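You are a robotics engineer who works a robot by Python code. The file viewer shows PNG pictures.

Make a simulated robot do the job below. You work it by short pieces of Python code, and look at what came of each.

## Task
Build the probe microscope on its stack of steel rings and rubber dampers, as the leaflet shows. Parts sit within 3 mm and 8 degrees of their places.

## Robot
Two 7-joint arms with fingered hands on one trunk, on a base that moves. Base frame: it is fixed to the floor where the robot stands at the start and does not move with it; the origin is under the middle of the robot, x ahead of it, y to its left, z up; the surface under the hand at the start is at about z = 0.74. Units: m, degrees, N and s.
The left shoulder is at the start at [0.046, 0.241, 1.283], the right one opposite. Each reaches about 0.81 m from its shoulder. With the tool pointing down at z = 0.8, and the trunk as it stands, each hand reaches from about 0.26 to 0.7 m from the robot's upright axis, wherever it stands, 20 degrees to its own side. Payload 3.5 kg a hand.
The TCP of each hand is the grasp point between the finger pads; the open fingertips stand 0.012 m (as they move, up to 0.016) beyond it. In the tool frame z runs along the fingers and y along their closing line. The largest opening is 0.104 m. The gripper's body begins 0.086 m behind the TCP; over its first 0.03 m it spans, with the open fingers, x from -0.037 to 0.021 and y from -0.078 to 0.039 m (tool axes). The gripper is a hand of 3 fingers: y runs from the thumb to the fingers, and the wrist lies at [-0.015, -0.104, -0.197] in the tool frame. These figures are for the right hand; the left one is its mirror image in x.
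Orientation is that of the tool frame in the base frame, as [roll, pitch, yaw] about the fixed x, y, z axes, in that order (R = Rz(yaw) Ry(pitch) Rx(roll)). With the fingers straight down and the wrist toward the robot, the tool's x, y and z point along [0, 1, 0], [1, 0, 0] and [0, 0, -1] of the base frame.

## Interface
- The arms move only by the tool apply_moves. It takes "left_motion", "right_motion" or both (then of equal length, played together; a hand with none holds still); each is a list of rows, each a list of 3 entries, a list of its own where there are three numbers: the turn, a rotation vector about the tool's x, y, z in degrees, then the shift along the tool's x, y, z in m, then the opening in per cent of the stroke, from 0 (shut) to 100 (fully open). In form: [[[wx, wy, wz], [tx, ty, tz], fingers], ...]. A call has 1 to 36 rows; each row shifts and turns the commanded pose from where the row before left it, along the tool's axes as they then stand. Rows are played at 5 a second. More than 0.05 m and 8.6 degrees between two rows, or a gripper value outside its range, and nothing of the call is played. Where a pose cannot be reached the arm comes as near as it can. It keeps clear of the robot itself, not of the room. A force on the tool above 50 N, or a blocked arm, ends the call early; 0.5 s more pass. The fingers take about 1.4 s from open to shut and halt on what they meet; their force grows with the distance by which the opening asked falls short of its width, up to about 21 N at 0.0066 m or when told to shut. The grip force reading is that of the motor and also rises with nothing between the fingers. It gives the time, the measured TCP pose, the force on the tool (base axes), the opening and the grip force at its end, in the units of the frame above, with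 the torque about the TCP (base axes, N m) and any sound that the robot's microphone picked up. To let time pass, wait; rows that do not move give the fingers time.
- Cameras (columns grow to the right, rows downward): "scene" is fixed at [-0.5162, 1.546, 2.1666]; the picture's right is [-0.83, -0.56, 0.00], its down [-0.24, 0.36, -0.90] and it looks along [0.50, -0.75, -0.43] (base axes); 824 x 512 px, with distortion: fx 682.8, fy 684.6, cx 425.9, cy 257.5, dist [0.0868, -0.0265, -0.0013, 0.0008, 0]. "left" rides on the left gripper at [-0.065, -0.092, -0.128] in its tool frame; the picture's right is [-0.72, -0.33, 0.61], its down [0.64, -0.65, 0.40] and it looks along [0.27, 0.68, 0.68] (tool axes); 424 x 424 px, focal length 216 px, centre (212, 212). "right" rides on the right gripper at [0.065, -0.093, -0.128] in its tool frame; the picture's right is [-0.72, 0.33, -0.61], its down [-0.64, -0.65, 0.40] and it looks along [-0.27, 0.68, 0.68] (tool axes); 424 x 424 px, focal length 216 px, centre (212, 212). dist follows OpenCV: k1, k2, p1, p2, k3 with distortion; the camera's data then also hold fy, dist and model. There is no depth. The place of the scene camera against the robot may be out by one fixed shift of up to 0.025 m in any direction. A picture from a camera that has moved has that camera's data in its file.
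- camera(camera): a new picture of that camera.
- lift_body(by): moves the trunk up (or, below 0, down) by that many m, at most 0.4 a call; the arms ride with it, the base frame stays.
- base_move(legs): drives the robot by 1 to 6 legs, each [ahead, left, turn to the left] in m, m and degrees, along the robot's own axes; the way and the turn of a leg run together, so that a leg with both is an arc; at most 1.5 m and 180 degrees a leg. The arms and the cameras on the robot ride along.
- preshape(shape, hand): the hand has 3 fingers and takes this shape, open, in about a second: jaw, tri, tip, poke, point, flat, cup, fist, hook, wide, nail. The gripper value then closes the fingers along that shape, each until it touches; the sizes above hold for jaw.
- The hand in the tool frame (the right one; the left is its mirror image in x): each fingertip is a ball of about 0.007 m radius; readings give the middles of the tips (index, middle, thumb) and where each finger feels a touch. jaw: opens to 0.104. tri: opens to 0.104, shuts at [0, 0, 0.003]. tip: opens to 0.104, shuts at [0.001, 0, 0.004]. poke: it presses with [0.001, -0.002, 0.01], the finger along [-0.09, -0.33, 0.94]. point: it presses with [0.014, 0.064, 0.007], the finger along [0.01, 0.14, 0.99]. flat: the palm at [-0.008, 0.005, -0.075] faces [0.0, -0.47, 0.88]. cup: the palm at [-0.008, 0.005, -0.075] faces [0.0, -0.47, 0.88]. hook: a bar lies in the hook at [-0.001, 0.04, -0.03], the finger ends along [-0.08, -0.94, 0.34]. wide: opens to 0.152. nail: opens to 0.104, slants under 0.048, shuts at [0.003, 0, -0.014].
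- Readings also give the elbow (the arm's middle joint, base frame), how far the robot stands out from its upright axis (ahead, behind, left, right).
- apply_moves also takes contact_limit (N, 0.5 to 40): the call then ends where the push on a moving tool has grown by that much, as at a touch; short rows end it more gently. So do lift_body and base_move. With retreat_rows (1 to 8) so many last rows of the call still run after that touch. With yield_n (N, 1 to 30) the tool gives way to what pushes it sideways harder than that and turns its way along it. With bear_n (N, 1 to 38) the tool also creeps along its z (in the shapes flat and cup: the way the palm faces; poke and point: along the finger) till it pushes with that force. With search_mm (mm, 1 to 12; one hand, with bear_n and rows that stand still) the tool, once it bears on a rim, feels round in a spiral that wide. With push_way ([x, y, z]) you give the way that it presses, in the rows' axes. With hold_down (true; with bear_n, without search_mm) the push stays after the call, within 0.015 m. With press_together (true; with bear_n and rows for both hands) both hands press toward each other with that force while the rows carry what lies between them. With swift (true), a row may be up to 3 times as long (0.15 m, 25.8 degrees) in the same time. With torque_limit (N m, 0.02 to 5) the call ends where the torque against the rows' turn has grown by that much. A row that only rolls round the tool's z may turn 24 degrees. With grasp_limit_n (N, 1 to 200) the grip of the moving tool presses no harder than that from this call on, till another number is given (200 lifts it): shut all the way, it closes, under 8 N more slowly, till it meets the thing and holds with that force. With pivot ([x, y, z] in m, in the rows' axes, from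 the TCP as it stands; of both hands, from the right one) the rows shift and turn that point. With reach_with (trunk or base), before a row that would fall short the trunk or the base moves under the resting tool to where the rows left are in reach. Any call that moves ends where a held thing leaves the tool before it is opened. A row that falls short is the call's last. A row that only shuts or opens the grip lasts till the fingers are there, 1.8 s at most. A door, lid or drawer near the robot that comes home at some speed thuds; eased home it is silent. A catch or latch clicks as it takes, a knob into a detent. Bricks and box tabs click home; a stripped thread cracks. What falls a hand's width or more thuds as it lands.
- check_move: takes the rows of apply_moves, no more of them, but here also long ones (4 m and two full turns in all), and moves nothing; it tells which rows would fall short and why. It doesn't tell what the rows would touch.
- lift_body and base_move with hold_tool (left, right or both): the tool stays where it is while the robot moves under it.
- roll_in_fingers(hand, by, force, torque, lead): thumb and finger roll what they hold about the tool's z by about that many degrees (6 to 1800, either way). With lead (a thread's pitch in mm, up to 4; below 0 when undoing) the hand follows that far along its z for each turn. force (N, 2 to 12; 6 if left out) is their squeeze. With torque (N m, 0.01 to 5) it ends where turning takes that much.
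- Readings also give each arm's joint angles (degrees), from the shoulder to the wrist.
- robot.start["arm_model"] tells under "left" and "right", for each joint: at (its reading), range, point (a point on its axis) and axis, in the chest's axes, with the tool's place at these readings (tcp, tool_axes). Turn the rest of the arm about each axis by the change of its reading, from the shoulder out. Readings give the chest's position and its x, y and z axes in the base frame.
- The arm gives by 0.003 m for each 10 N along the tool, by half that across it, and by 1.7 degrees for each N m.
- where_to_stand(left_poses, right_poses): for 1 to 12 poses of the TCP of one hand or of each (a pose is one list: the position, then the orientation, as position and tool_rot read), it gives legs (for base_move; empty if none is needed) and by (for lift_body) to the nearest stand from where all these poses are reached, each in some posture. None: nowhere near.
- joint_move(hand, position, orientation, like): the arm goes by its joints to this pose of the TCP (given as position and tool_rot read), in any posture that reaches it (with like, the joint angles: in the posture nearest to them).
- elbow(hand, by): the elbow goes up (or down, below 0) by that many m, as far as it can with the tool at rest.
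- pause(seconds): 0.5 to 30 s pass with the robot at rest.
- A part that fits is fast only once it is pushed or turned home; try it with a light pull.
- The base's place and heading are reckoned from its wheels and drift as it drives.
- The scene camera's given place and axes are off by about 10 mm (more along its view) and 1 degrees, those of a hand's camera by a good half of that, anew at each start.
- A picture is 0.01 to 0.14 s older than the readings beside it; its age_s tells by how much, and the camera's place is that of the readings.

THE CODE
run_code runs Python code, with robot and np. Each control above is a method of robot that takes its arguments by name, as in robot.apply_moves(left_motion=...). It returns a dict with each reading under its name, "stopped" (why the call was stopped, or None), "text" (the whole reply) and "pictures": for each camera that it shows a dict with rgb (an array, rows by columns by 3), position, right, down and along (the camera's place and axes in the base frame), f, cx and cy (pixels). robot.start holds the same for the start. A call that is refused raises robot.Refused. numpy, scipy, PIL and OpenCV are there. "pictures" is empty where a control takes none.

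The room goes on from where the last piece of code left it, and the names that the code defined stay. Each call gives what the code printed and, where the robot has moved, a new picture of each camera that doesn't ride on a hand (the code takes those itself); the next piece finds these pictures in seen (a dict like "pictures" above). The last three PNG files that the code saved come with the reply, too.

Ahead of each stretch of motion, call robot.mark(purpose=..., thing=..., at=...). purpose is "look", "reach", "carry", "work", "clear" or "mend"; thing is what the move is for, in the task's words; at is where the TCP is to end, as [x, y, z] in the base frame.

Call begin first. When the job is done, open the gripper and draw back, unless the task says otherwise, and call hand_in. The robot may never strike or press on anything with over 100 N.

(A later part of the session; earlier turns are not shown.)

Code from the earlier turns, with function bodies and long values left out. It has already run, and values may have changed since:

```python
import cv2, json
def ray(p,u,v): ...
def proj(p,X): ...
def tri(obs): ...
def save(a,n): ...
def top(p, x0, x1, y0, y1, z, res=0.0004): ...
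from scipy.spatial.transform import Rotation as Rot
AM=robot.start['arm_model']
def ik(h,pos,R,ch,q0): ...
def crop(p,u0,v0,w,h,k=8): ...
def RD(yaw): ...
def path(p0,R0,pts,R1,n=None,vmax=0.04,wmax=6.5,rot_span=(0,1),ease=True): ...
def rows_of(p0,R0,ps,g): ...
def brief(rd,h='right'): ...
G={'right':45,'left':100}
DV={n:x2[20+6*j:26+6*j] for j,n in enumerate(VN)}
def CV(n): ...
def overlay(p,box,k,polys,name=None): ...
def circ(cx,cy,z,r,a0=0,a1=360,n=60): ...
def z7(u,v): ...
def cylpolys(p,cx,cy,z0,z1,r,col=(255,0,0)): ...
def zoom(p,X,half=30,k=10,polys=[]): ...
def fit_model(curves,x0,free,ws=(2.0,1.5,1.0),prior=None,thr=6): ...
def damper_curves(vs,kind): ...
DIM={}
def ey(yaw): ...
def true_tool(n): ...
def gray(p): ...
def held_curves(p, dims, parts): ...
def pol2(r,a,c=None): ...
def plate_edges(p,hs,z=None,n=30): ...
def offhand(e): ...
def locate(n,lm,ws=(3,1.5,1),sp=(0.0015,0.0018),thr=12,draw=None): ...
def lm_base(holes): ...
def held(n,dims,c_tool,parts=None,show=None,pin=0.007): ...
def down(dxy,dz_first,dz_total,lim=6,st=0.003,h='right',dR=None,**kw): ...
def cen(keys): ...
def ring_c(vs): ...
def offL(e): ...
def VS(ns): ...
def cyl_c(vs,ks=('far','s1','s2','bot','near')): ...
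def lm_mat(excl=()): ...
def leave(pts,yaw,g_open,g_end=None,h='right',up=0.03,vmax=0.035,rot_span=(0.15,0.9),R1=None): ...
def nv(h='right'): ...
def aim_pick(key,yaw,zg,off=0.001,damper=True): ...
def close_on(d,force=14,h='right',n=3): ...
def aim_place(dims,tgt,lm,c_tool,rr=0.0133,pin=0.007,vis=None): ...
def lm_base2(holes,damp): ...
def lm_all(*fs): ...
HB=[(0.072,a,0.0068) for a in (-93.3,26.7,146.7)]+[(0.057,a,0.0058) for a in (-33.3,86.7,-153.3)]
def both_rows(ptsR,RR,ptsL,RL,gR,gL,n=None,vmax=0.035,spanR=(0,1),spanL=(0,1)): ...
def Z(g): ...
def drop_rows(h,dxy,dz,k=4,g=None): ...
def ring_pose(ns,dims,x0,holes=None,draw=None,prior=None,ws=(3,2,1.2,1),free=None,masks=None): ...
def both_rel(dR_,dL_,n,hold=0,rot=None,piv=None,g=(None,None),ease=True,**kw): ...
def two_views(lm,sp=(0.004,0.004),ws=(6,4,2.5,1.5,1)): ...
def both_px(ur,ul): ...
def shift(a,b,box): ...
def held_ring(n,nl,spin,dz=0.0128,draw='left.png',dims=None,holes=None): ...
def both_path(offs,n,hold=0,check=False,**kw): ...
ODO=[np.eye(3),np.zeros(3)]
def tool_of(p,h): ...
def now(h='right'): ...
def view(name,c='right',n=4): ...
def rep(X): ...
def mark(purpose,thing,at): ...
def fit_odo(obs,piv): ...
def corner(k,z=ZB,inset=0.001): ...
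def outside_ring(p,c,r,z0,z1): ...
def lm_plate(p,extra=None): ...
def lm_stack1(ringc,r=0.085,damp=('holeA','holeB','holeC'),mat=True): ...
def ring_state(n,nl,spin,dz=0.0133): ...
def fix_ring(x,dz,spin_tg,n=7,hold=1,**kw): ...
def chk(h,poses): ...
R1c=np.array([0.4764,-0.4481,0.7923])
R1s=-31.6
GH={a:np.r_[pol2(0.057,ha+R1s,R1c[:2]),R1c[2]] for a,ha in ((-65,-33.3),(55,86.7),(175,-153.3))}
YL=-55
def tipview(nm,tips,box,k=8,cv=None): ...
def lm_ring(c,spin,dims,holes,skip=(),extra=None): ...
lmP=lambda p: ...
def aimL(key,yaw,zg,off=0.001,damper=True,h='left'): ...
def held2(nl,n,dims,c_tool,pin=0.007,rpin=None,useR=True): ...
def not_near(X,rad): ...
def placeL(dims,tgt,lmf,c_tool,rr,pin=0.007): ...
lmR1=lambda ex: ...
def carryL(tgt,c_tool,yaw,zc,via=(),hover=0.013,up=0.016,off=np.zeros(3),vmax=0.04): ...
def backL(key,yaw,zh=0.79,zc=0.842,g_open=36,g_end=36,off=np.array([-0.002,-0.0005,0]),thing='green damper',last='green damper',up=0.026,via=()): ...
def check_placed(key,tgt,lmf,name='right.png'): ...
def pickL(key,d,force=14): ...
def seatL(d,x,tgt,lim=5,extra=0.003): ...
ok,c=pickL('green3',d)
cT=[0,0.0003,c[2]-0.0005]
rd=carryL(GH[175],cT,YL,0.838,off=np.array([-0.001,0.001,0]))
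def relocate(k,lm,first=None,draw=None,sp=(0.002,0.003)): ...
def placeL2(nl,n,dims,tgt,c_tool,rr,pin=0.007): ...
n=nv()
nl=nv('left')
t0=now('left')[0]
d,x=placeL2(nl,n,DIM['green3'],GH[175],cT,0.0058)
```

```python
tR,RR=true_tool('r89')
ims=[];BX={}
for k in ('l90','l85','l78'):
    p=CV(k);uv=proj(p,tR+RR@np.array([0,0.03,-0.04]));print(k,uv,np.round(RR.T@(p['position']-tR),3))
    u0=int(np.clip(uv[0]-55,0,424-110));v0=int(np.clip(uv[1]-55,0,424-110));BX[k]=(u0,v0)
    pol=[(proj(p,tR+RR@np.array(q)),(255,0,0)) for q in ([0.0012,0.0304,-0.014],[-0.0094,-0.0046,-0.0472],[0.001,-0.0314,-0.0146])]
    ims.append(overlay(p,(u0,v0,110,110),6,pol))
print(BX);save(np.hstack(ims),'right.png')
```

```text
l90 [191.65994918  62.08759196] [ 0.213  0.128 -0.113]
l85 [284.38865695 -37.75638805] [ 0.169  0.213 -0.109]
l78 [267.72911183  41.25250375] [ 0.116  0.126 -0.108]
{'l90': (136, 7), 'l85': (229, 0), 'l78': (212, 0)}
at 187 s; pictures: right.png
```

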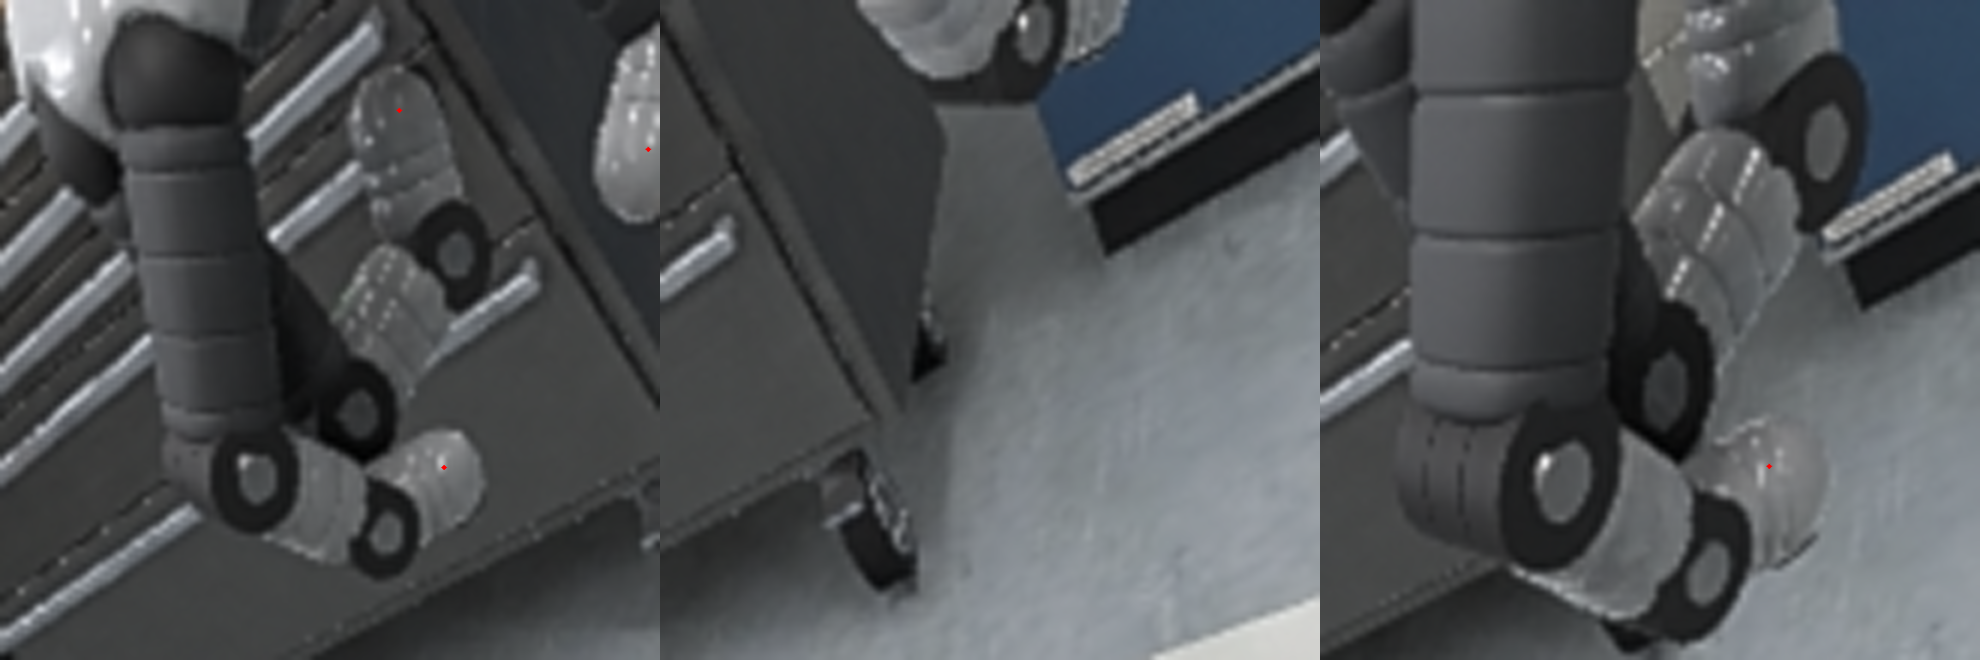

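```python
def px(k,u,v,off=0): return (CV(k),BX[k][0]+(u-off+.5)/6-.5,BX[k][1]+(v+.5)/6-.5)
for nm,a,b in [('index PIP hub',(257,480),(1563,485)),('index DIP hub',(387,530),(1706,573)),('mid PIP hub',(360,410),(1665,390)),('mid DIP hub',(455,253),(1826,143))]:
    X,e=tri([px('l90',*a),px('l78',*b,off=1320)]);print(nm,np.round(RR.T@(X-tR),4),np.round(e,4))
def onx(k,u,v,x,off=0):
    o,d=ray(*px(k,u,v,off));o=RR.T@(o-tR);d=RR.T@d;return np.round(o+d*(x-o[0])/d[0],4)
print('index MCP',onx('l90',175,80,0.009),'mid MCP',onx('l90',85,140,-0.014))
print('PIP hub rim',onx('l90',212,480,0.013),onx('l90',257,533,0.013),onx('l90',298,480,0.013))
print('DIP hub rim',onx('l90',352,535,0.011),onx('l90',387,578,0.011))
print('mid PIP rim',onx('l90',318,410,-0.003),onx('l90',360,460,-0.003))
```

```text
index PIP hub [ 0.0124  0.0593 -0.0422] [0.0001 0.0001]
index DIP hub [ 0.0081  0.048  -0.0191] [0.0005 0.0005]
mid PIP hub [-0.0021  0.0343 -0.0292] [0.0006 0.0006]
mid DIP hub [-0.      0.0068 -0.0309] [0.0006 0.0006]
index MCP [ 0.009   0.03   -0.0774] mid MCP [-0.014   0.035  -0.0787]
PIP hub rim [ 0.013   0.0643 -0.0478] [ 0.013   0.0649 -0.0383] [ 0.013   0.0548 -0.0375]
DIP hub rim [ 0.011   0.0536 -0.0251] [ 0.011   0.054  -0.0163]
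mid PIP rim [-0.003   0.0389 -0.0349] [-0.003   0.039  -0.0248]
at 187 s; pictures: none, as the robot has not moved
```

```python
def handcaps(state):
    if state=='open': tip=[.0012,.030,-.014];dip=[.001,.0466,-.0193];pip=[.003,.0577,-.0428];mp=[-.011,.0335,-.029];tt=[.001,-.031,-.0146]
    else: tip=[.0012,.024,-.013];dip=[.001,.041,-.0175];pip=[.003,.0545,-.040];mp=[-.011,.027,-.030];tt=[.001,-.026,-.0145]
    A=np.array;mcp=[.009,.030,-.0775];mm=[-.014,.035,-.079];wr=[-.015,-.104,-.197];tip_=A(tt);tipj=tip_+[0,-.021,-.003]
    C=[('dist',tip,dip,.007),('dip',A(dip)-[.003,0,0],A(dip)+[.003,0,0],.007),('mid',dip,pip,.008),('pip',A(pip)-[.004,0,0],A(pip)+[.004,0,0],.0082),('prox',pip,mcp,.009),('mcp',mcp,mcp,.011),
       ('mmcp',mm,mm,.011),('mprox',mm,mp,.0088),('palm1',[.004,.018,-.093],[.0,-.07,-.165],.019),('palm2',[-.02,.02,-.095],[-.02,-.07,-.165],.019),('wrist',[-.012,-.07,-.165],wr,.04),
       ('tdist',tt,tipj,.009),('tprox',tipj,[.0,-.060,-.055],.012),('thenar',[0,-.058,-.06],[-.004,-.055,-.10],.021),('cam',[.065,-.093,-.128],[.065,-.1,-.14],.022)]
    return [(n_,A(a,float),A(b,float),r) for n_,a,b,r in C]
def segd(a,b,c,d):
    u=np.linspace(0,1,13)[:,None];P=a+u*(b-a);v=d-c;L=v@v
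    t=np.clip((P-c)@v/L,0,1)[:,None] if L>1e-12 else 0*u
    return np.linalg.norm(P-(c+t*v),axis=1).min()
def pinch(h,c,yaw,e,roll,zf=0.7432,tilt=0,out=0):
    """closing line along yaw, passing the centre c at offset e (toward +ex); roll>0 leans the wrist toward +ex"""
    y=ey(yaw);ex=np.array([-y[1],y[0],0]);mid=(np.sqrt(.0252**2-e*e)+np.sqrt(.0736**2-e*e))/2+out
    R=Rot.from_rotvec(y*np.radians(-roll)).as_matrix()@Rot.from_rotvec(ex*np.radians(-tilt)).as_matrix()@RD(yaw)
    sg=1 if h=='right' else -1
    M=np.r_[c[:2],zf+0.0085]-y*mid+ex*e
    return M-R@np.array([.001*sg,-.0007,-.0142]),R
def wcaps(h,t,R,state):
    m=np.array([1 if h=='right' else -1,1,1]);return [(n_,t+R@(a*m),t+R@(b*m),r) for n_,a,b,r in handcaps(state)]
def clear2(A,B):
    L=sorted((segd(a,b,c,d)-r-s,n1,n2) for n1,a,b,r in A for n2,c,d,s in B);return L
cS=DIM['small'][:2]
t,R=pinch('right',cS,90,0.008,20);print(t,R[:,2])
for e in (0.006,0.008,0.009,0.010):
    for r1,r2 in ((0,0),(10,10),(15,15),(20,20),(0,20),(10,20),(5,25)):
        o=[]
        for st in ('open','closed'):
            A=wcaps('right',*pinch('right',cS,90,-e,-r1),st);B=wcaps('left',*pinch('left',cS,-90,-e,-r2),st);L=clear2(A,B)[0];o.append((round(L[0]*1000,1),L[1],L[2]))
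        print(e,r1,r2,o)
```

```text
[ 0.66114845 -0.08190672  0.73869838] [ 3.42020143e-01  1.01521986e-16 -9.39692621e-01]
0.006 0 0 [(np.float64(-12.2), 'prox', 'mprox'), (np.float64(-6.1), 'prox', 'prox')]
0.006 10 10 [(np.float64(-11.2), 'pip', 'mprox'), (np.float64(-3.4), 'pip', 'mprox')]
0.006 15 15 [(np.float64(-7.5), 'pip', 'mprox'), (np.float64(-1.7), 'pip', 'mprox')]
0.006 20 20 [(np.float64(-3.6), 'dip', 'dip'), (np.float64(0.8), 'pip', 'mprox')]
0.006 0 20 [(np.float64(-11.3), 'pip', 'mprox'), (np.float64(-3.2), 'pip', 'mprox')]
0.006 10 20 [(np.float64(-7.7), 'pip', 'mprox'), (np.float64(-1.7), 'pip', 'mprox')]
0.006 5 25 [(np.float64(-8.0), 'pip', 'mprox'), (np.float64(-1.7), 'pip', 'mprox')]
0.008 0 0 [(np.float64(-13.6), 'prox', 'mprox'), (np.float64(-5.4), 'prox', 'mprox')]
0.008 10 10 [(np.float64(-8.7), 'pip', 'mprox'), (np.float64(-2.8), 'pip', 'mprox')]
0.008 15 15 [(np.float64(-4.3), 'pip', 'mprox'), (np.float64(-0.1), 'pip', 'mprox')]
0.008 20 20 [(np.float64(0.0), 'pip', 'mprox'), (np.float64(3.0), 'pip', 'mprox')]
0.008 0 20 [(np.float64(-9.1), 'pip', 'mprox'), (np.float64(-2.6), 'pip', 'mprox')]
0.008 10 20 [(np.float64(-4.6), 'pip', 'mprox'), (np.float64(-0.1), 'pip', 'mprox')]
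0.008 5 25 [(np.float64(-5.0), 'pip', 'mprox'), (np.float64(-0.2), 'pip', 'mprox')]
0.009 0 0 [(np.float64(-13.4), 'pip', 'mprox'), (np.float64(-5.5), 'prox', 'mprox')]
0.009 10 10 [(np.float64(-7.1), 'pip', 'mprox'), (np.float64(-2.1), 'pip', 'mprox')]
0.009 15 15 [(np.float64(-2.5), 'pip', 'mprox'), (np.float64(0.9), 'pip', 'mprox')]
0.009 20 20 [(np.float64(1.8), 'pip', 'mprox'), (np.float64(4.3), 'pip', 'mprox')]
0.009 0 20 [(np.float64(-7.7), 'pip', 'mprox'), (np.float64(-2.1), 'pip', 'mprox')]
0.009 10 20 [(np.float64(-2.9), 'pip', 'mprox'), (np.float64(0.8), 'pip', 'mprox')]
0.009 5 25 [(np.float64(-3.4), 'pip', 'mprox'), (np.float64(0.7), 'pip', 'mprox')]
0.01 0 0 [(np.float64(-13.8), 'pip', 'mprox'), (np.float64(-5.6), 'pip', 'mprox')]
0.01 10 10 [(np.float64(-5.4), 'pip', 'mprox'), (np.float64(-1.3), 'pip', 'mprox')]
0.01 15 15 [(np.float64(-0.8), 'pip', 'mprox'), (np.float64(2.1), 'pip', 'mprox')]
0.01 20 20 [(np.float64(3.6), 'pip', 'mprox'), (np.float64(5.6), 'pip', 'mprox')]
0.01 0 20 [(np.float64(-6.0), 'pip', 'mprox'), (np.float64(-1.3), 'pip', 'mprox')]
0.01 10 20 [(np.float64(-1.2), 'pip', 'mprox'), (np.float64(1.9), 'pip', 'mprox')]
0.01 5 25 [(np.float64(-1.7), 'pip', 'mprox'), (np.float64(1.7), 'pip', 'mprox')]
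at 187 s; pictures: none, as the robot has not moved
```

```python
def loads(yA,eA,yB,eB):
    P=[]
    for yw,e in ((yA,eA),(yB,eB)):
        y=ey(yw)[:2];ex=np.array([-y[1],y[0]])
        for r in (.0252,.0736):
            q=-y*np.sqrt(r*r-e*e)+ex*e;P.append(q/r*(0.030 if r<.03 else .0688))
    P=np.array(P);return np.linalg.pinv(np.c_[np.ones(4),P].T)@[8.8,0,0]
def cl(e1,e2,dl,r1,r2,tilt=0,st=('open','open'),out=0):
    A=wcaps('right',*pinch('right',cS,90,-e1,-r1,tilt=tilt,out=out*(st[0]=='open')),st[0])[:11];B=wcaps('left',*pinch('left',cS,-90+dl,-e2,-r2,tilt=tilt,out=out*(st[1]=='open')),st[1])[:11]
    L=clear2(A,B)[0];return round(float(L[0])*1000,1),L[1],L[2]
t,R=pinch('right',cS,90,0,0,tilt=3);print(R[:,2],R[:,1])
for e in (0.010,0.012):
  for dl in (-30,-15,0,15,30):
    print(e,dl,np.round(loads(90,-e,-90+dl,-e),1),[cl(e,e,dl,r,r,0,out=0.0015) for r in (0,10,15)],[cl(e,e,dl,r,r,0,('closed','closed'))[0] for r in (0,10,15)])
```

```text
[ 3.20465306e-18  5.23359562e-02 -9.98629535e-01] [1.22380763e-16 9.98629535e-01 5.23359562e-02]
0.01 -30 [ 1.5  1.1  8.5 -2.2] [(-14.6, 'prox', 'mprox'), (-10.8, 'pip', 'mprox'), (-6.8, 'pip', 'mprox')] [-9.4, -6.9, -4.6]
0.01 -15 [ 0.5  2.4  6.1 -0.1] [(-12.8, 'prox', 'mprox'), (-7.5, 'pip', 'mprox'), (-3.3, 'pip', 'mprox')] [-7.7, -4.2, -1.3]
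0.01 0 [2.2 2.2 2.2 2.2] [(-10.9, 'pip', 'mprox'), (-4.3, 'pip', 'mprox'), (0.1, 'pip', 'mprox')] [-5.6, -1.3, 2.1]
0.01 15 [ 6.1 -0.1  0.5  2.4] [(-8.9, 'pip', 'mprox'), (-1.2, 'pip', 'mprox'), (3.2, 'pip', 'mprox')] [-4.0, 1.6, 5.2]
0.01 30 [ 8.5 -2.2  1.5  1.1] [(-6.5, 'pip', 'mprox'), (1.6, 'pip', 'mprox'), (2.8, 'dip', 'dip')] [-2.1, 4.3, 5.6]
0.012 -30 [ 1.   1.6  7.8 -1.6] [(-14.6, 'pip', 'mprox'), (-8.0, 'pip', 'mprox'), (-3.6, 'pip', 'mprox')] [-10.4, -5.9, -2.8]
0.012 -15 [0.5 2.5 5.4 0.4] [(-12.7, 'pip', 'mprox'), (-4.5, 'pip', 'mprox'), (0.1, 'pip', 'mprox')] [-7.6, -2.5, 1.1]
0.012 0 [2.2 2.2 2.2 2.2] [(-10.0, 'pip', 'mprox'), (-1.1, 'pip', 'mprox'), (3.4, 'pip', 'mprox')] [-5.6, 0.9, 4.6]
0.012 15 [5.4 0.4 0.5 2.5] [(-7.1, 'pip', 'mprox'), (2.0, 'pip', 'mprox'), (6.5, 'pip', 'mprox')] [-3.2, 4.0, 7.9]
0.012 30 [ 7.8 -1.6  1.   1.6] [(-4.2, 'pip', 'mprox'), (4.8, 'pip', 'mprox'), (6.4, 'dip', 'dip')] [-0.6, 6.9, 8.2]
at 187 s; pictures: none, as the robot has not moved
```

```python
sc=seen['scene']
f3=lambda k,u,v:(CV(k),(u+.5)/3-.5,(v+.5)/3-.5)
for nm,obs in [('TL',[f3('r73',1018,23),f3('r71',997,128),(sc,302,307)]),('TR',[f3('r73',1207,273),f3('r71',1203,430),(sc,386,265)]),('BL',[f3('r73',745,153),f3('r71',714,260),(sc,338,390)]),('BR',[f3('r73',818,408),(sc,418,337)])]:
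    X,e=tri(obs);print(nm,np.round(X,3),np.round(e,3))
print(AM['right']['range'],AM['left']['range'])
im=top(CV('r71'),0.50,0.82,-0.28,0.14,0.746,0.0004);im2=top(CV('l86'),0.50,0.82,-0.28,0.14,0.746,0.0004)
save(np.hstack([im,im2]),'right.png')
print(rd['chest position'],rd['chest axes'],rd['robot x, y, heading'])
```

```text
TL [0.939 0.116 1.009] [0.007 0.004 0.011]
TR [ 0.896 -0.293  1.01 ] [0.006 0.006 0.011]
BL [0.79  0.129 0.752] [0.002 0.002 0.   ]
BR [ 0.745 -0.288  0.758] [0.001 0.001]
[[-66.0, 170.0], [-23.0, 147.0], [-147.0, 147.0], [2.0, 144.0], [-164.0, 164.0], [-115.0, 115.0], [-172.0, 172.0]] [[-66.0, 170.0], [-23.0, 147.0], [-147.0, 147.0], [2.0, 144.0], [-164.0, 164.0], [-115.0, 115.0], [-172.0, 172.0]]
[0.0421, -0.1652, 1.226] [[0.8526, -0.5104, -0.1119], [0.5136, 0.858, 0.0], [0.096, -0.0575, 0.9937]] [0.0077, -0.1436, -31.0]
at 187 s; pictures: none, as the robot has not moved
```

```python
def chest_at(bx,by,hd,low):
    # chest pose for a base pose; low: trunk drop (0.06 or 0.16 measured, else interpolated)
    f=(low-0.06)/0.10;fw=0.0405+f*(0.0738-0.0405);z=1.226+f*(1.1266-1.226);pit=6.43+f*(11.57-6.43)
    Q=Rot.from_euler('z',hd,degrees=True).as_matrix()
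    return np.array([bx,by,0])+Q@np.array([fw,0,z]),Q@Rot.from_euler('y',pit,degrees=True).as_matrix()
qR0=np.array([72.0,28.2,-68.9,75.3,91.8,-63.6,-49.3]);qL0=np.array([62.5,7.9,-38.4,59.7,69.1,-85.2,-65.4])
rg=np.array(AM['right']['range'])
def test(dx,dy,rel,low,z=0.7432,e=0.011,r=15):
    ch=chest_at(0,0,0,low);o=[]
    for h,yw,q0 in (('right',90+rel,qR0),('left',-90+rel,qL0)):
        t,R=pinch(h,np.array([dx,dy]),yw,-e,-r,zf=z,tilt=1.5)
        q,err,el=ik(h,t,R,ch,q0);o.append((round(float(err),1),int(np.minimum(q-rg[:,0],rg[:,1]-q).min()),np.round(q).astype(int).tolist()))
    return o
for low in (0.06,0.16):
  for dx in (0.52,0.57,0.62):
    for dy in (-0.08,0,0.08):
        print(low,dx,dy,test(dx,dy,0,low),[a[:2] for a in test(dx,dy,0,low,z=0.83)])
save(cv2.resize(np.hstack([im,im2]),None,fx=0.8,fy=0.8),'right.png')
```

```text
0.06 0.52 -0.08 [(23.9, 9, [63, 3, -44, 11, 82, -76, -93]), (0.0, 24, [42, 2, -46, 57, 55, -52, -71])] [(0.0, 28), (0.0, 28)]
0.06 0.52 0 [(28.7, 9, [62, -5, -40, 11, 76, -72, -87]), (0.0, 34, [38, 12, -41, 66, 60, -56, -76])] [(0.0, 18), (0.0, 38)]
0.06 0.52 0.08 [(41.9, 9, [62, -12, -43, 11, 76, -66, -81]), (0.0, 43, [35, 20, -35, 69, 66, -60, -84])] [(12.0, 9), (0.0, 44)]
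0.06 0.57 -0.08 [(59.4, 9, [65, 3, -41, 11, 78, -74, -93]), (0.0, 15, [54, -8, -42, 29, 64, -48, -88])] [(30.8, 9), (0.0, 23)]
0.06 0.57 0 [(64.0, 9, [64, -4, -38, 11, 74, -70, -87]), (0.0, 27, [48, 5, -39, 45, 66, -55, -88])] [(35.5, 9), (0.0, 34)]
0.06 0.57 0.08 [(76.6, 9, [64, -11, -38, 11, 71, -64, -82]), (0.0, 36, [45, 13, -35, 49, 70, -60, -94])] [(48.3, 9), (0.0, 42)]
0.06 0.62 -0.08 [(95.6, 9, [66, 3, -39, 11, 76, -72, -92]), (30.5, 9, [63, -11, -51, 11, 84, -43, -100])] [(68.7, 9), (0.0, 12)]
0.06 0.62 0 [(100.1, 9, [66, -4, -35, 11, 70, -68, -87]), (15.8, 9, [63, -4, -51, 11, 90, -49, -107])] [(73.1, 9), (0.0, 26)]
0.06 0.62 0.08 [(112.2, 9, [65, -11, -35, 11, 68, -63, -82]), (10.5, 9, [63, 3, -44, 11, 88, -55, -114])] [(85.2, 9), (0.0, 35)]
0.16 0.52 -0.08 [(0.0, 38, [69, 24, -66, 56, 102, -77, -65]), (0.0, 30, [44, 8, -44, 87, 47, -69, -51])] [(0.0, 33), (0.0, 30)]
0.16 0.52 0 [(0.0, 37, [70, 15, -68, 53, 99, -73, -60]), (0.0, 40, [40, 18, -38, 94, 54, -71, -57])] [(0.0, 37), (0.0, 32)]
0.16 0.52 0.08 [(0.0, 24, [72, 1, -69, 41, 97, -70, -58]), (0.0, 42, [37, 27, -31, 96, 63, -73, -65])] [(0.0, 30), (0.0, 31)]
0.16 0.57 -0.08 [(2.0, 9, [78, 4, -55, 11, 93, -85, -87]), (0.0, 27, [52, 4, -43, 72, 52, -66, -59])] [(0.0, 27), (0.0, 28)]
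0.16 0.57 0 [(6.9, 9, [78, -4, -46, 11, 82, -81, -81]), (0.0, 37, [48, 14, -38, 80, 58, -69, -64])] [(0.0, 30), (0.0, 35)]
0.16 0.57 0.08 [(20.2, 9, [77, -12, -40, 11, 74, -76, -75]), (0.0, 42, [45, 23, -32, 82, 65, -72, -71])] [(1.8, 9), (0.0, 32)]
0.16 0.62 -0.08 [(39.9, 9, [79, 3, -41, 11, 79, -84, -87]), (0.0, 21, [61, -1, -42, 52, 58, -62, -69])] [(22.3, 9), (0.0, 24)]
0.16 0.62 0 [(44.4, 9, [78, -5, -35, 11, 71, -79, -81]), (0.0, 32, [57, 9, -38, 61, 62, -67, -73])] [(26.9, 9), (0.0, 34)]
0.16 0.62 0.08 [(57.0, 9, [78, -12, -34, 11, 69, -74, -76]), (0.0, 40, [55, 18, -33, 64, 67, -71, -79])] [(39.6, 9), (0.0, 34)]
at 187 s; pictures: right.png
```

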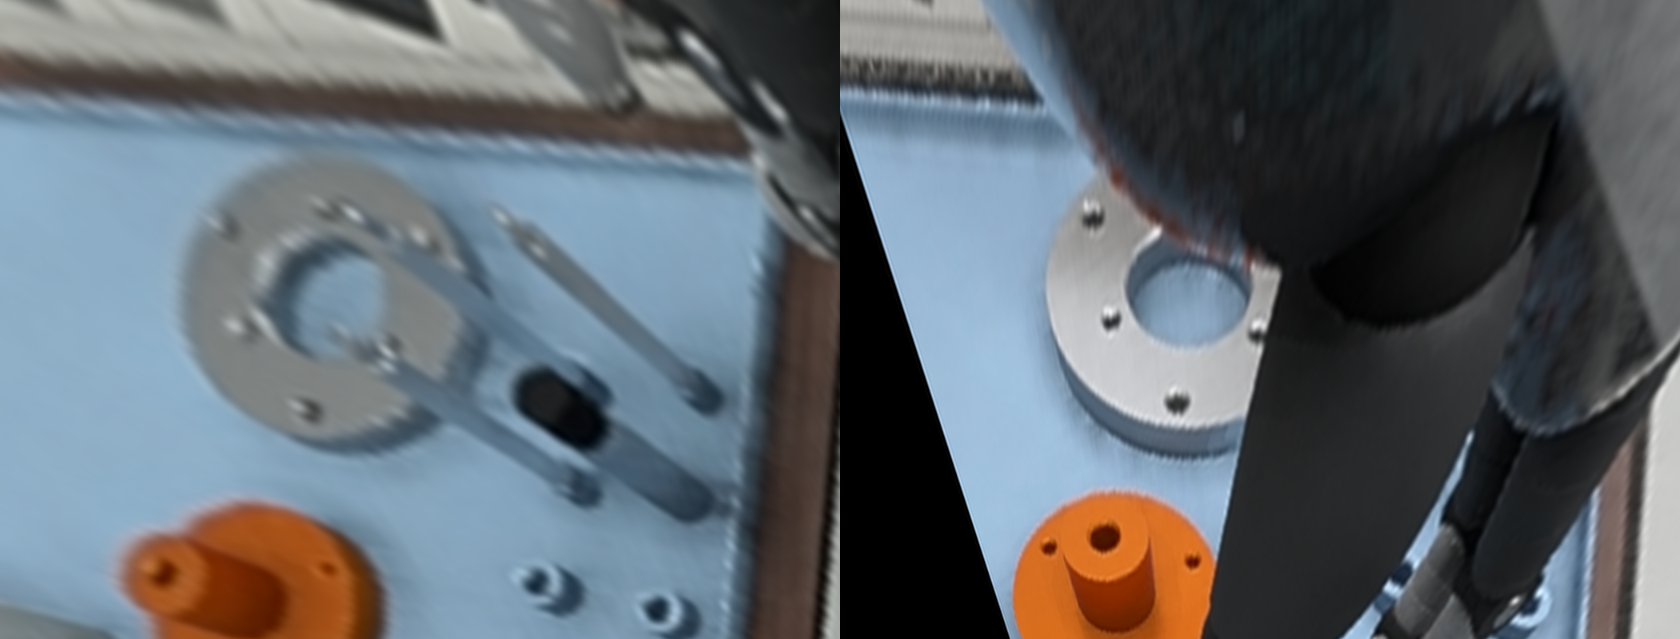

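```python
p=CV('r73');bc=ODO[0]@np.array([0.0077,-0.1436,0])+ODO[1];print(bc)
pol=[(proj(p,circ(bc[0],bc[1],z,0.24,-100,40)),c) for z,c in ((0.0,(255,0,0)),(0.1,(255,255,0)),(0.2,(0,255,0)))]
ed=np.array([[0.353,-0.254],[0.40,0.28]]);
for z in (0,0.74): pol.append((proj(p,np.c_[np.linspace(ed[0],ed[1],20),np.full(20,z)]),(255,0,255)))
overlay(p,(0,0,212,330),4,pol,'right.png')
for low in (0.19,):
  for rel in (0,-6,-12):
    for dx,dy in ((0.575,-0.06),(0.575,-0.02),(0.52,-0.08),(0.50,-0.10)):
        z=0.7432 if dx>0.55 else 0.808
        print(low,rel,dx,dy,test(dx,dy,rel,low,z=z),[a[:2] for a in test(dx,dy,rel,low,z=0.84)])
```

```text
[ 0.00831255 -0.14387468  0.00100282]
0.19 0 0.575 -0.06 [(0.0, 31, [79, 12, -64, 34, 102, -83, -72]), (0.0, 30, [53, 8, -41, 80, 53, -71, -56])] [(0.0, 27), (0.0, 30)]
0.19 0 0.575 -0.02 [(0.0, 28, [79, 7, -64, 31, 101, -81, -71]), (0.0, 35, [51, 13, -38, 84, 56, -73, -58])] [(0.0, 29), (0.0, 30)]
0.19 0 0.52 -0.08 [(0.0, 34, [77, 32, -65, 73, 105, -81, -51]), (0.0, 30, [52, 8, -41, 99, 48, -82, -41])] [(0.0, 31), (0.0, 28)]
0.19 0 0.5 -0.1 [(0.0, 34, [75, 37, -65, 80, 106, -80, -50]), (0.0, 28, [50, 5, -43, 102, 45, -83, -38])] [(0.0, 32), (0.0, 27)]
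0.19 -6 0.575 -0.06 [(0.0, 37, [76, 19, -65, 47, 102, -77, -62]), (0.0, 30, [56, 7, -41, 75, 58, -72, -64])] [(0.0, 32), (0.0, 30)]
0.19 -6 0.575 -0.02 [(0.0, 36, [76, 14, -65, 45, 100, -75, -59]), (0.0, 35, [54, 12, -39, 79, 61, -74, -66])] [(0.0, 34), (0.0, 30)]
0.19 -6 0.52 -0.08 [(0.0, 38, [75, 35, -65, 79, 104, -76, -44]), (0.0, 31, [54, 8, -42, 95, 54, -82, -48])] [(0.0, 36), (0.0, 29)]
0.19 -6 0.5 -0.1 [(0.0, 39, [74, 41, -64, 85, 105, -75, -44]), (0.0, 29, [53, 6, -44, 98, 51, -83, -44])] [(0.0, 37), (0.0, 28)]
0.19 -12 0.575 -0.06 [(0.0, 43, [74, 23, -65, 56, 101, -72, -53]), (0.0, 29, [59, 6, -42, 69, 63, -74, -72])] [(0.0, 37), (0.0, 29)]
0.19 -12 0.575 -0.02 [(0.0, 41, [74, 19, -66, 55, 99, -70, -50]), (0.0, 34, [57, 11, -39, 73, 65, -76, -74])] [(0.0, 39), (0.0, 28)]
0.19 -12 0.52 -0.08 [(0.0, 43, [74, 39, -65, 85, 102, -71, -37]), (0.0, 30, [57, 8, -42, 91, 60, -83, -55])] [(0.0, 41), (0.0, 29)]
0.19 -12 0.5 -0.1 [(0.0, 44, [72, 44, -64, 91, 103, -70, -37]), (0.0, 29, [55, 6, -44, 94, 57, -83, -51])] [(0.0, 42), (0.0, 28)]
at 187 s; pictures: right.png
```

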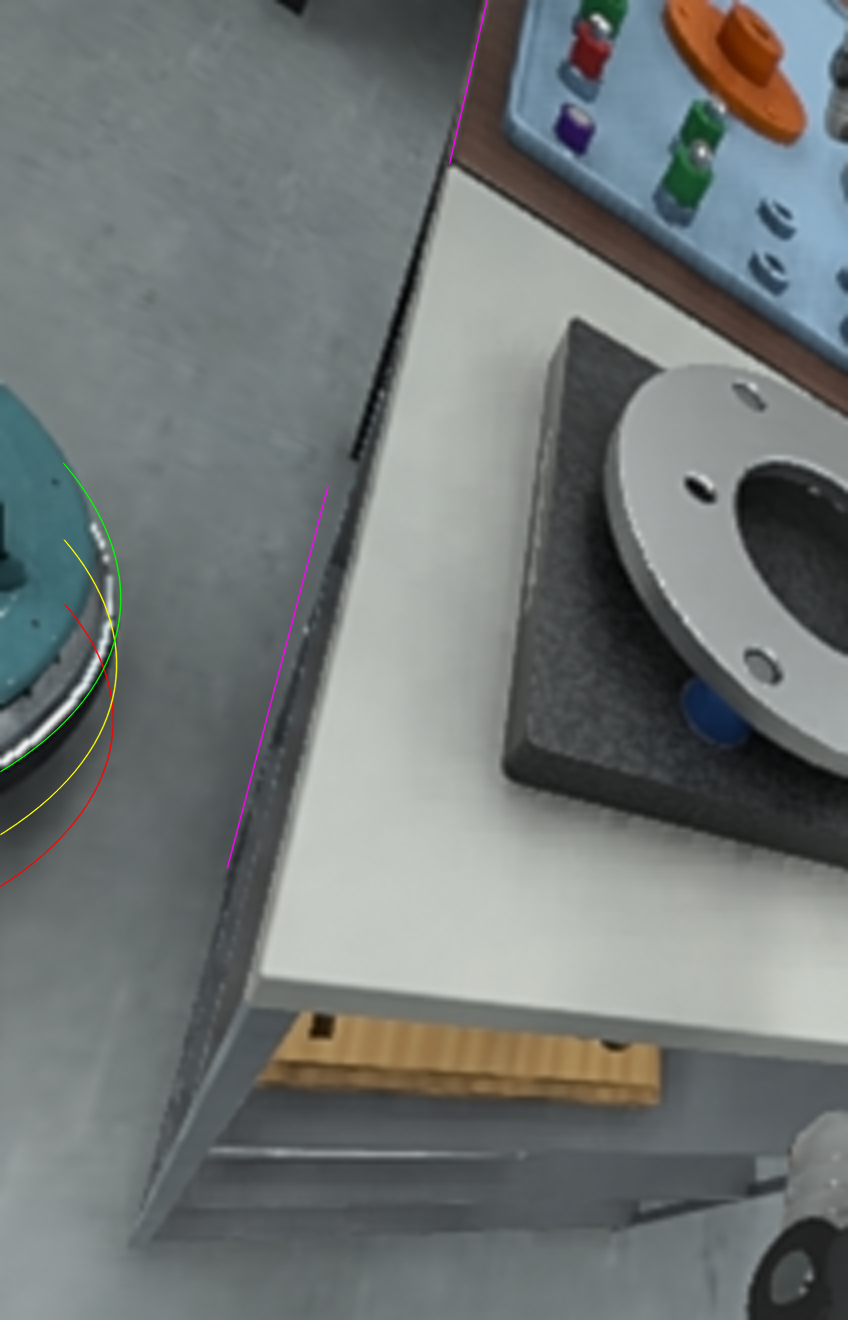

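```python
EE,RO,TI,PAX=0.011,15,1.5,92
def pin2(c,zf,yaw=PAX,out=0):
    return {h:pinch(h,np.array(c),yw,-EE,-RO,zf=zf,tilt=TI,out=out) for h,yw in (('right',yaw),('left',yaw-180))}
def base_now(rd):
    x,y,a=rd['robot x, y, heading'];X=ODO[0]@np.array([x,y,0])+ODO[1];return X[:2],a+np.degrees(np.arctan2(ODO[0][1,0],ODO[0][0,0]))
def rot2(a): a=np.radians(a);return np.array([[np.cos(a),-np.sin(a)],[np.sin(a),np.cos(a)]])
b,hd=base_now(rd);print(b,hd)
HD=6.0;BP=cS-rot2(HD)@[0.58,-0.06];print(BP)
stg=pin2(b+rot2(hd)@[0.53,-0.06],0.875,yaw=PAX-HD+hd,out=0.03)
for h in stg: print(h,np.round(stg[h][0],4),np.round(Rot.from_matrix(stg[h][1]).as_euler('xyz',degrees=True),1))
pl,Rl=now('left');pr,Rr=now('right')
first=[(pl+[0,0,z],Rl) for z in (0.005,0.015,0.028)]
psl=first+path(first[-1][0],Rl,[pl+[0,0,0.05]+0.25*(stg['left'][0]-pl)*[1,1,0],stg['left'][0]],stg['left'][1],n=13,rot_span=(0.05,1))
psr=path(pr,Rr,[stg['right'][0]],stg['right'][1],n=16)
rl=rows_of(pl,Rl,psl,36);rr=rows_of(pr,Rr,psr,45)
print(max(np.linalg.norm(r_[0]) for r_ in rl))
print(min(clear2(wcaps('right',*a,'open'),wcaps('left',*b_,'open'))[0][0] for a,b_ in zip(psr,psl)))
t_=robot.check_move(right_motion=rr,left_motion=rl)['text'];print(t_)
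```

```text
[ 0.00831255 -0.14387468] -30.750709455466495
[ 0.08025766 -0.03503173]
right [ 0.3962 -0.5341  0.8695] [178.5 -15.  145.2]
left [ 0.4716 -0.3998  0.8701] [178.5 -15.  -34.8]
7.231563090756112
0.025684081382296477
every row is in reach
left fingertips at the last pose, as now bent (base frame): [[0.455, -0.406, 0.865], [0.468, -0.417, 0.869], [0.477, -0.39, 0.867]]
right fingertips at the last pose, as now bent (base frame): [[0.414, -0.514, 0.884], [0.409, -0.553, 0.912], [0.379, -0.564, 0.883]]
at 187 s; pictures: scene
```

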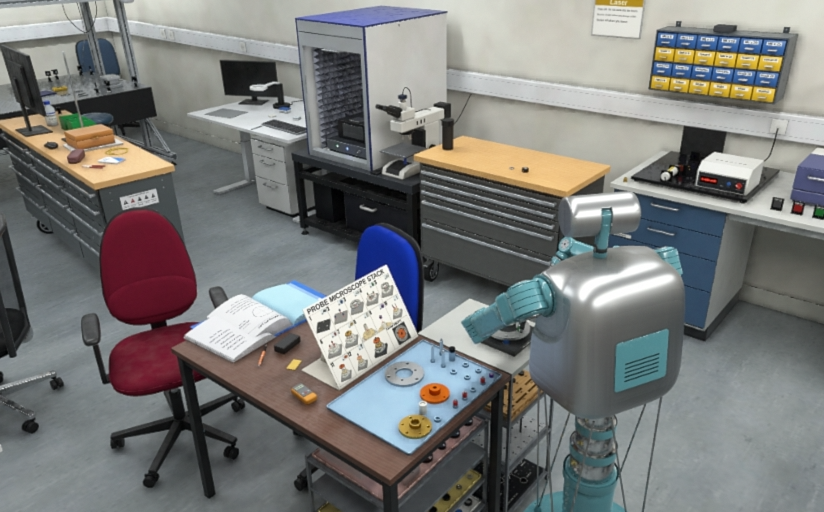

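```python
mark('clear','green damper',pl+[0,0,0.028])
rd=robot.apply_moves(left_motion=[Z(36)]);G['left']=36
mark('reach','small ring',pin2(cS,0.7432)['right'][0])
rd=robot.apply_moves(right_motion=rr,left_motion=rl);brief(rd);brief(rd,'left')
rd=robot.preshape(shape='nail',hand='left');G['left']=100;brief(rd,'left')
n=nv();nl=nv('left');print(n,nl)
for k in (nl,n): relocate(k,lmR1(None) if False else lm_all(lm_ring(R1c,R1s,DIM['big'],HB,skip=(3,4,5)),lmP),lmP,draw='left.png' if k==nl else 'right.png')
nS,nlS=n,nl
```

```text
{'stopped': None, 'time_s': 192.3, 'position': [0.3951, -0.5375, 0.8702], 'tool_rot': [178.3, -14.8, 145.1], 'force': [0.0, 0.1, 0.3], 'moment': [0.0, -0.02, -0.01], 'opening': 0.0466, 'finger_force': 0.1, 'shape': 'nail', 'fingertips': [[0.0012, 0.0304, -0.014], [-0.0094, -0.0046, -0.0472], [0.001, -0.0314, -0.0146]], 'joint angles': [62.3, 15.9, -40.8, 45.5, 82.1, -89.1, -66.3], 'elbow': [0.1222, -0.5677, 1.0753]}
  >> ["left joints allow a turn about the tool's z of: [90.0, -160.0]", "right joints allow a turn about the tool's z of: [180.0, -10.0]"]
{'stopped': None, 'time_s': 192.3, 'position': [0.4684, -0.3985, 0.87], 'tool_rot': [178.3, -15.1, -35.2], 'force': [0.8, -0.1, -0.3], 'moment': [0.01, 0.05, 0.02], 'opening': 0.0385, 'finger_force': 0.1, 'shape': 'tri', 'fingertips': [[-0.0089, 0.0251, 0.003], [0.0094, 0.0263, 0.0041], [-0.0001, -0.027, 0.0032]], 'joint angles': [68.9, 24.5, -78.5, 80.2, 85.1, -47.9, -53.7], 'elbow': [0.4535, -0.0163, 1.0974]}
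  >> ["left joints allow a turn about the tool's z of: [90.0, -160.0]", "right joints allow a turn about the tool's z of: [180.0, -10.0]"]
{'stopped': None, 'time_s': 193.2, 'position': [0.468, -0.3987, 0.8699], 'tool_rot': [178.3, -15.0, -35.1], 'force': [-0.8, -1.4, -0.1], 'moment': [0.03, -0.03, -0.02], 'opening': 0.0948, 'finger_force': 0.0, 'shape': 'nail', 'fingertips': [[-0.0005, 0.0554, 0.0035], [0.0097, -0.0046, -0.0446], [0.0003, -0.0579, 0.0019]], 'joint angles': [68.9, 24.5, -78.5, 80.2, 85.0, -47.9, -53.4], 'elbow': [0.4535, -0.0163, 1.0974]}
r93 l94
locate l94 n 99 med 0.12 [0.77 0.36 1.71] [-0.1   0.04  0.04] sd [0.77 0.53 0.31]
locate l94 n 233 med 0.16 [1.27 0.31 1.5 ] [-0.1  -0.06  0.07] sd [0.41 0.3  0.21]
locate r93 n 59 med 0.11 [-1.47 -0.56  0.37] [ 0.03 -0.03  0.03] sd [0.93 0.64 0.81]
locate r93 n 132 med 0.19 [-1.49 -0.5   0.75] [ 0.02 -0.06 -0.01] sd [0.79 0.43 0.51]
at 194 s; pictures: scene, left.png, right.png
```

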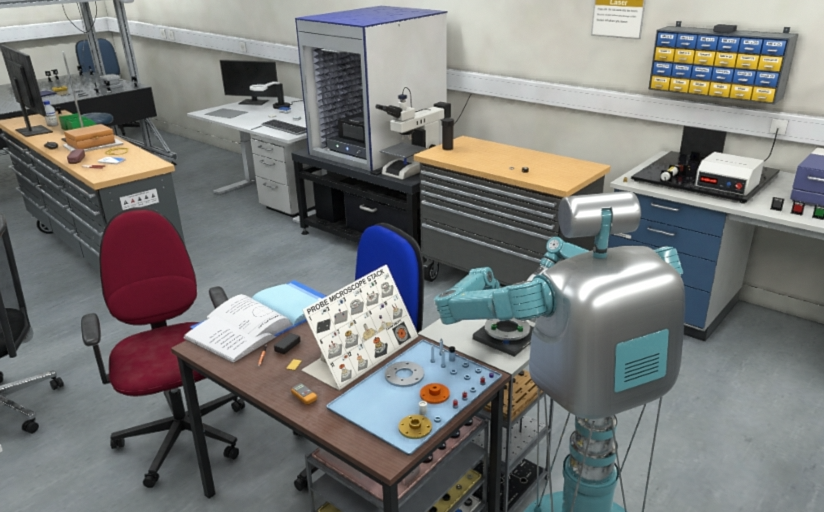

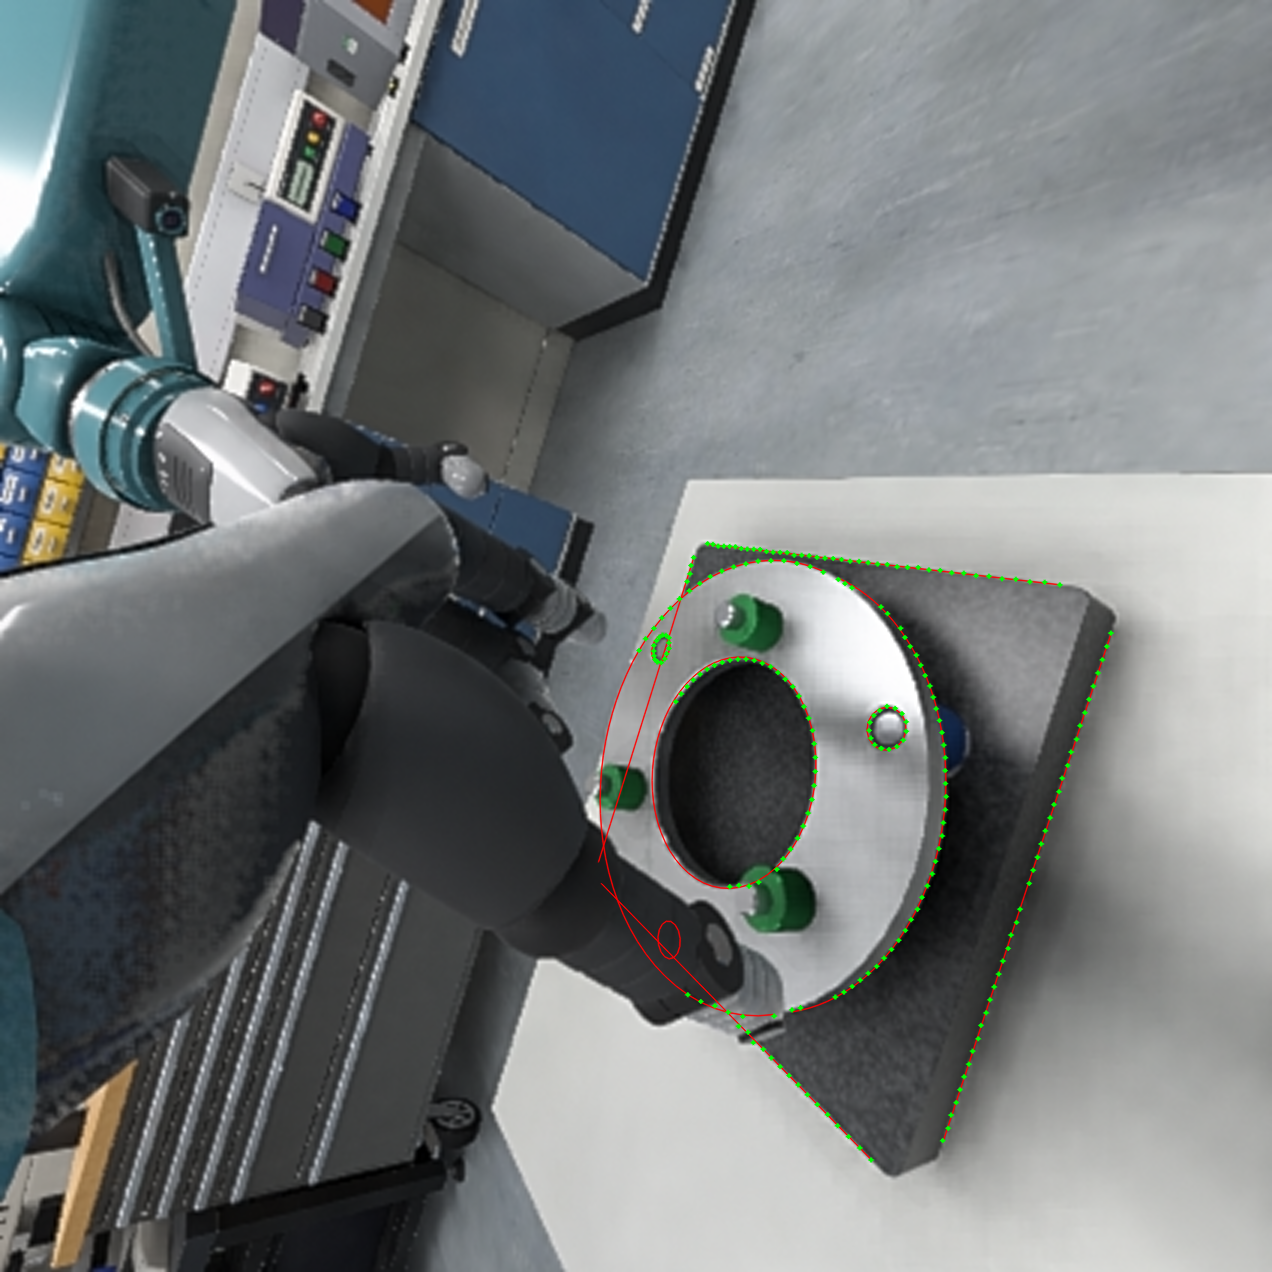

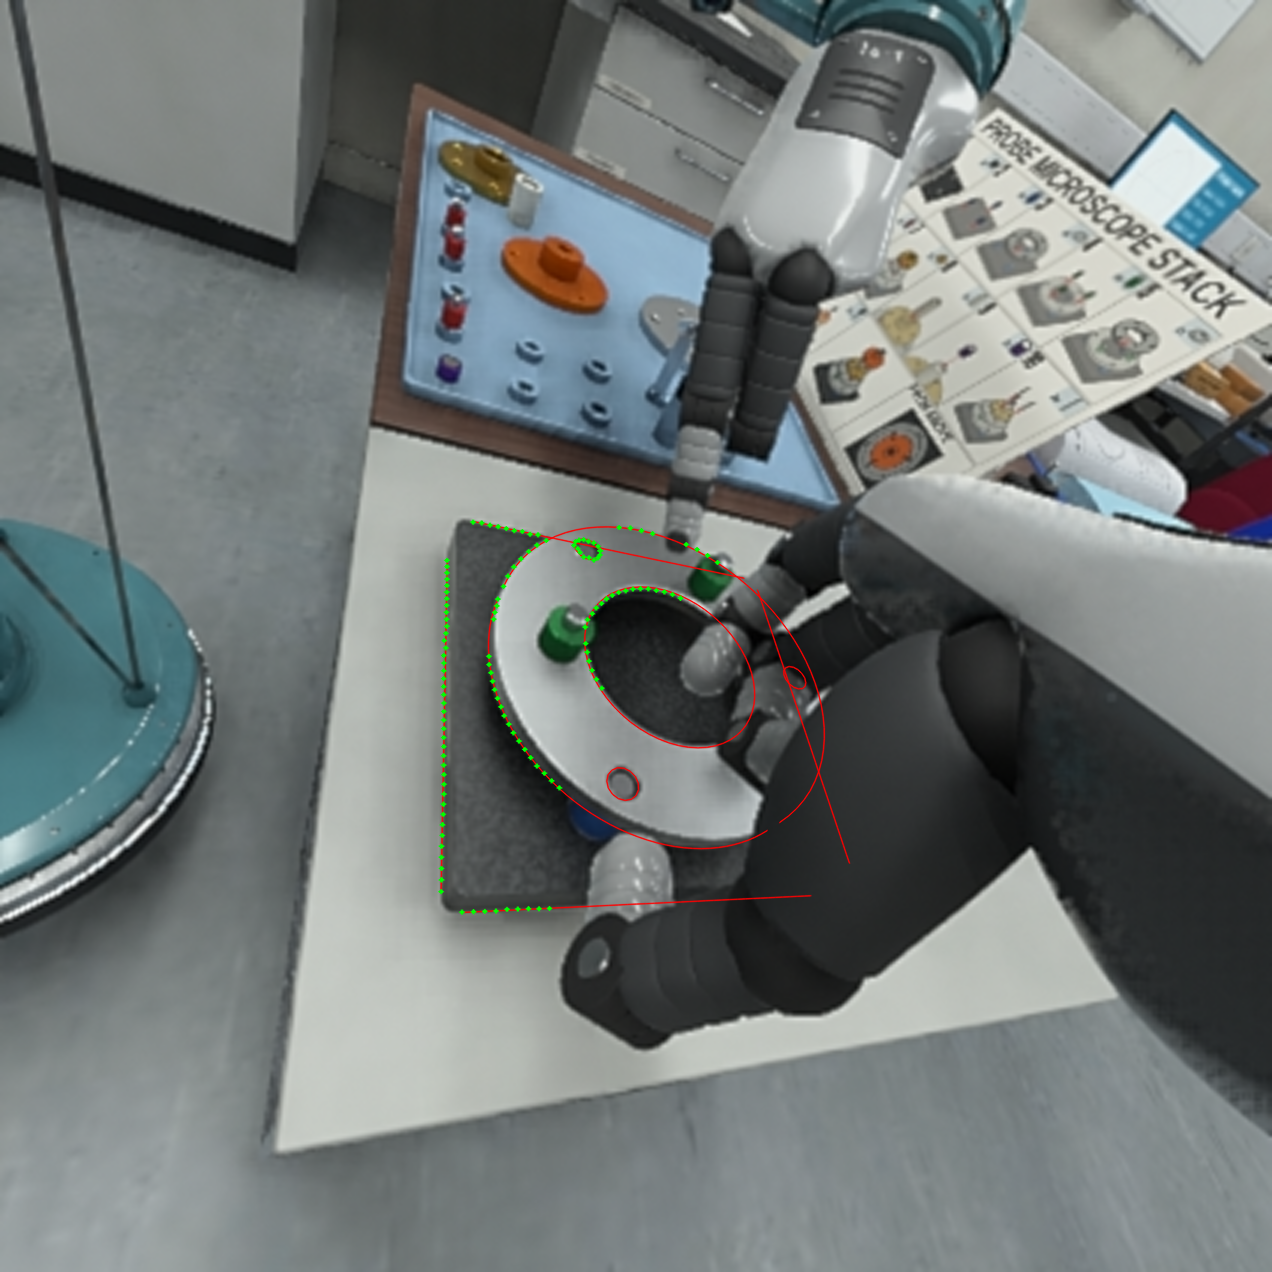

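```python
GP={};ims=[]
for a,vs in ((175,['l94','r93']),(55,['l94','r93','r87','l90']),(-65,['l94','r87','l85'])):
    d0=DIM['green1'].copy();h_=d0[3]-d0[2];hp=d0[5]-d0[2];V=[CV(k) for k in vs]
    def cu(x): return damper_curves(V,None)(np.array([x[0],x[1],x[2],x[2]+h_,d0[4],x[2]+hp,d0[6]]))
    x,st_,E=fit_model(cu,GH[a]+[0,0,0.001],[0,1,2],ws=(2.5,1.5,1));GP[a]=x
    print(a,np.round(x,4),np.round((x-GH[a])*1000,1),st_)
    ims.append(np.hstack([zoom(p,x+[0,0,.008],20,8,cylpolys(p,x[0],x[1],x[2],x[2]+h_,d0[4],(255,255,0))) for p in (V*2)[:4]]))
save(np.vstack(ims),'left.png')
```

```text
175 [ 0.4196 -0.4436  0.7937] [-0.  -0.4  1.4] (166, 0.17)
55 [ 0.5084 -0.4013  0.7934] [-0.7  0.   1.1] (336, 0.24)
-65 [ 0.5012 -0.4998  0.7941] [ 0.6 -0.1  1.8] (242, 0.21)
at 194 s; pictures: left.png
```

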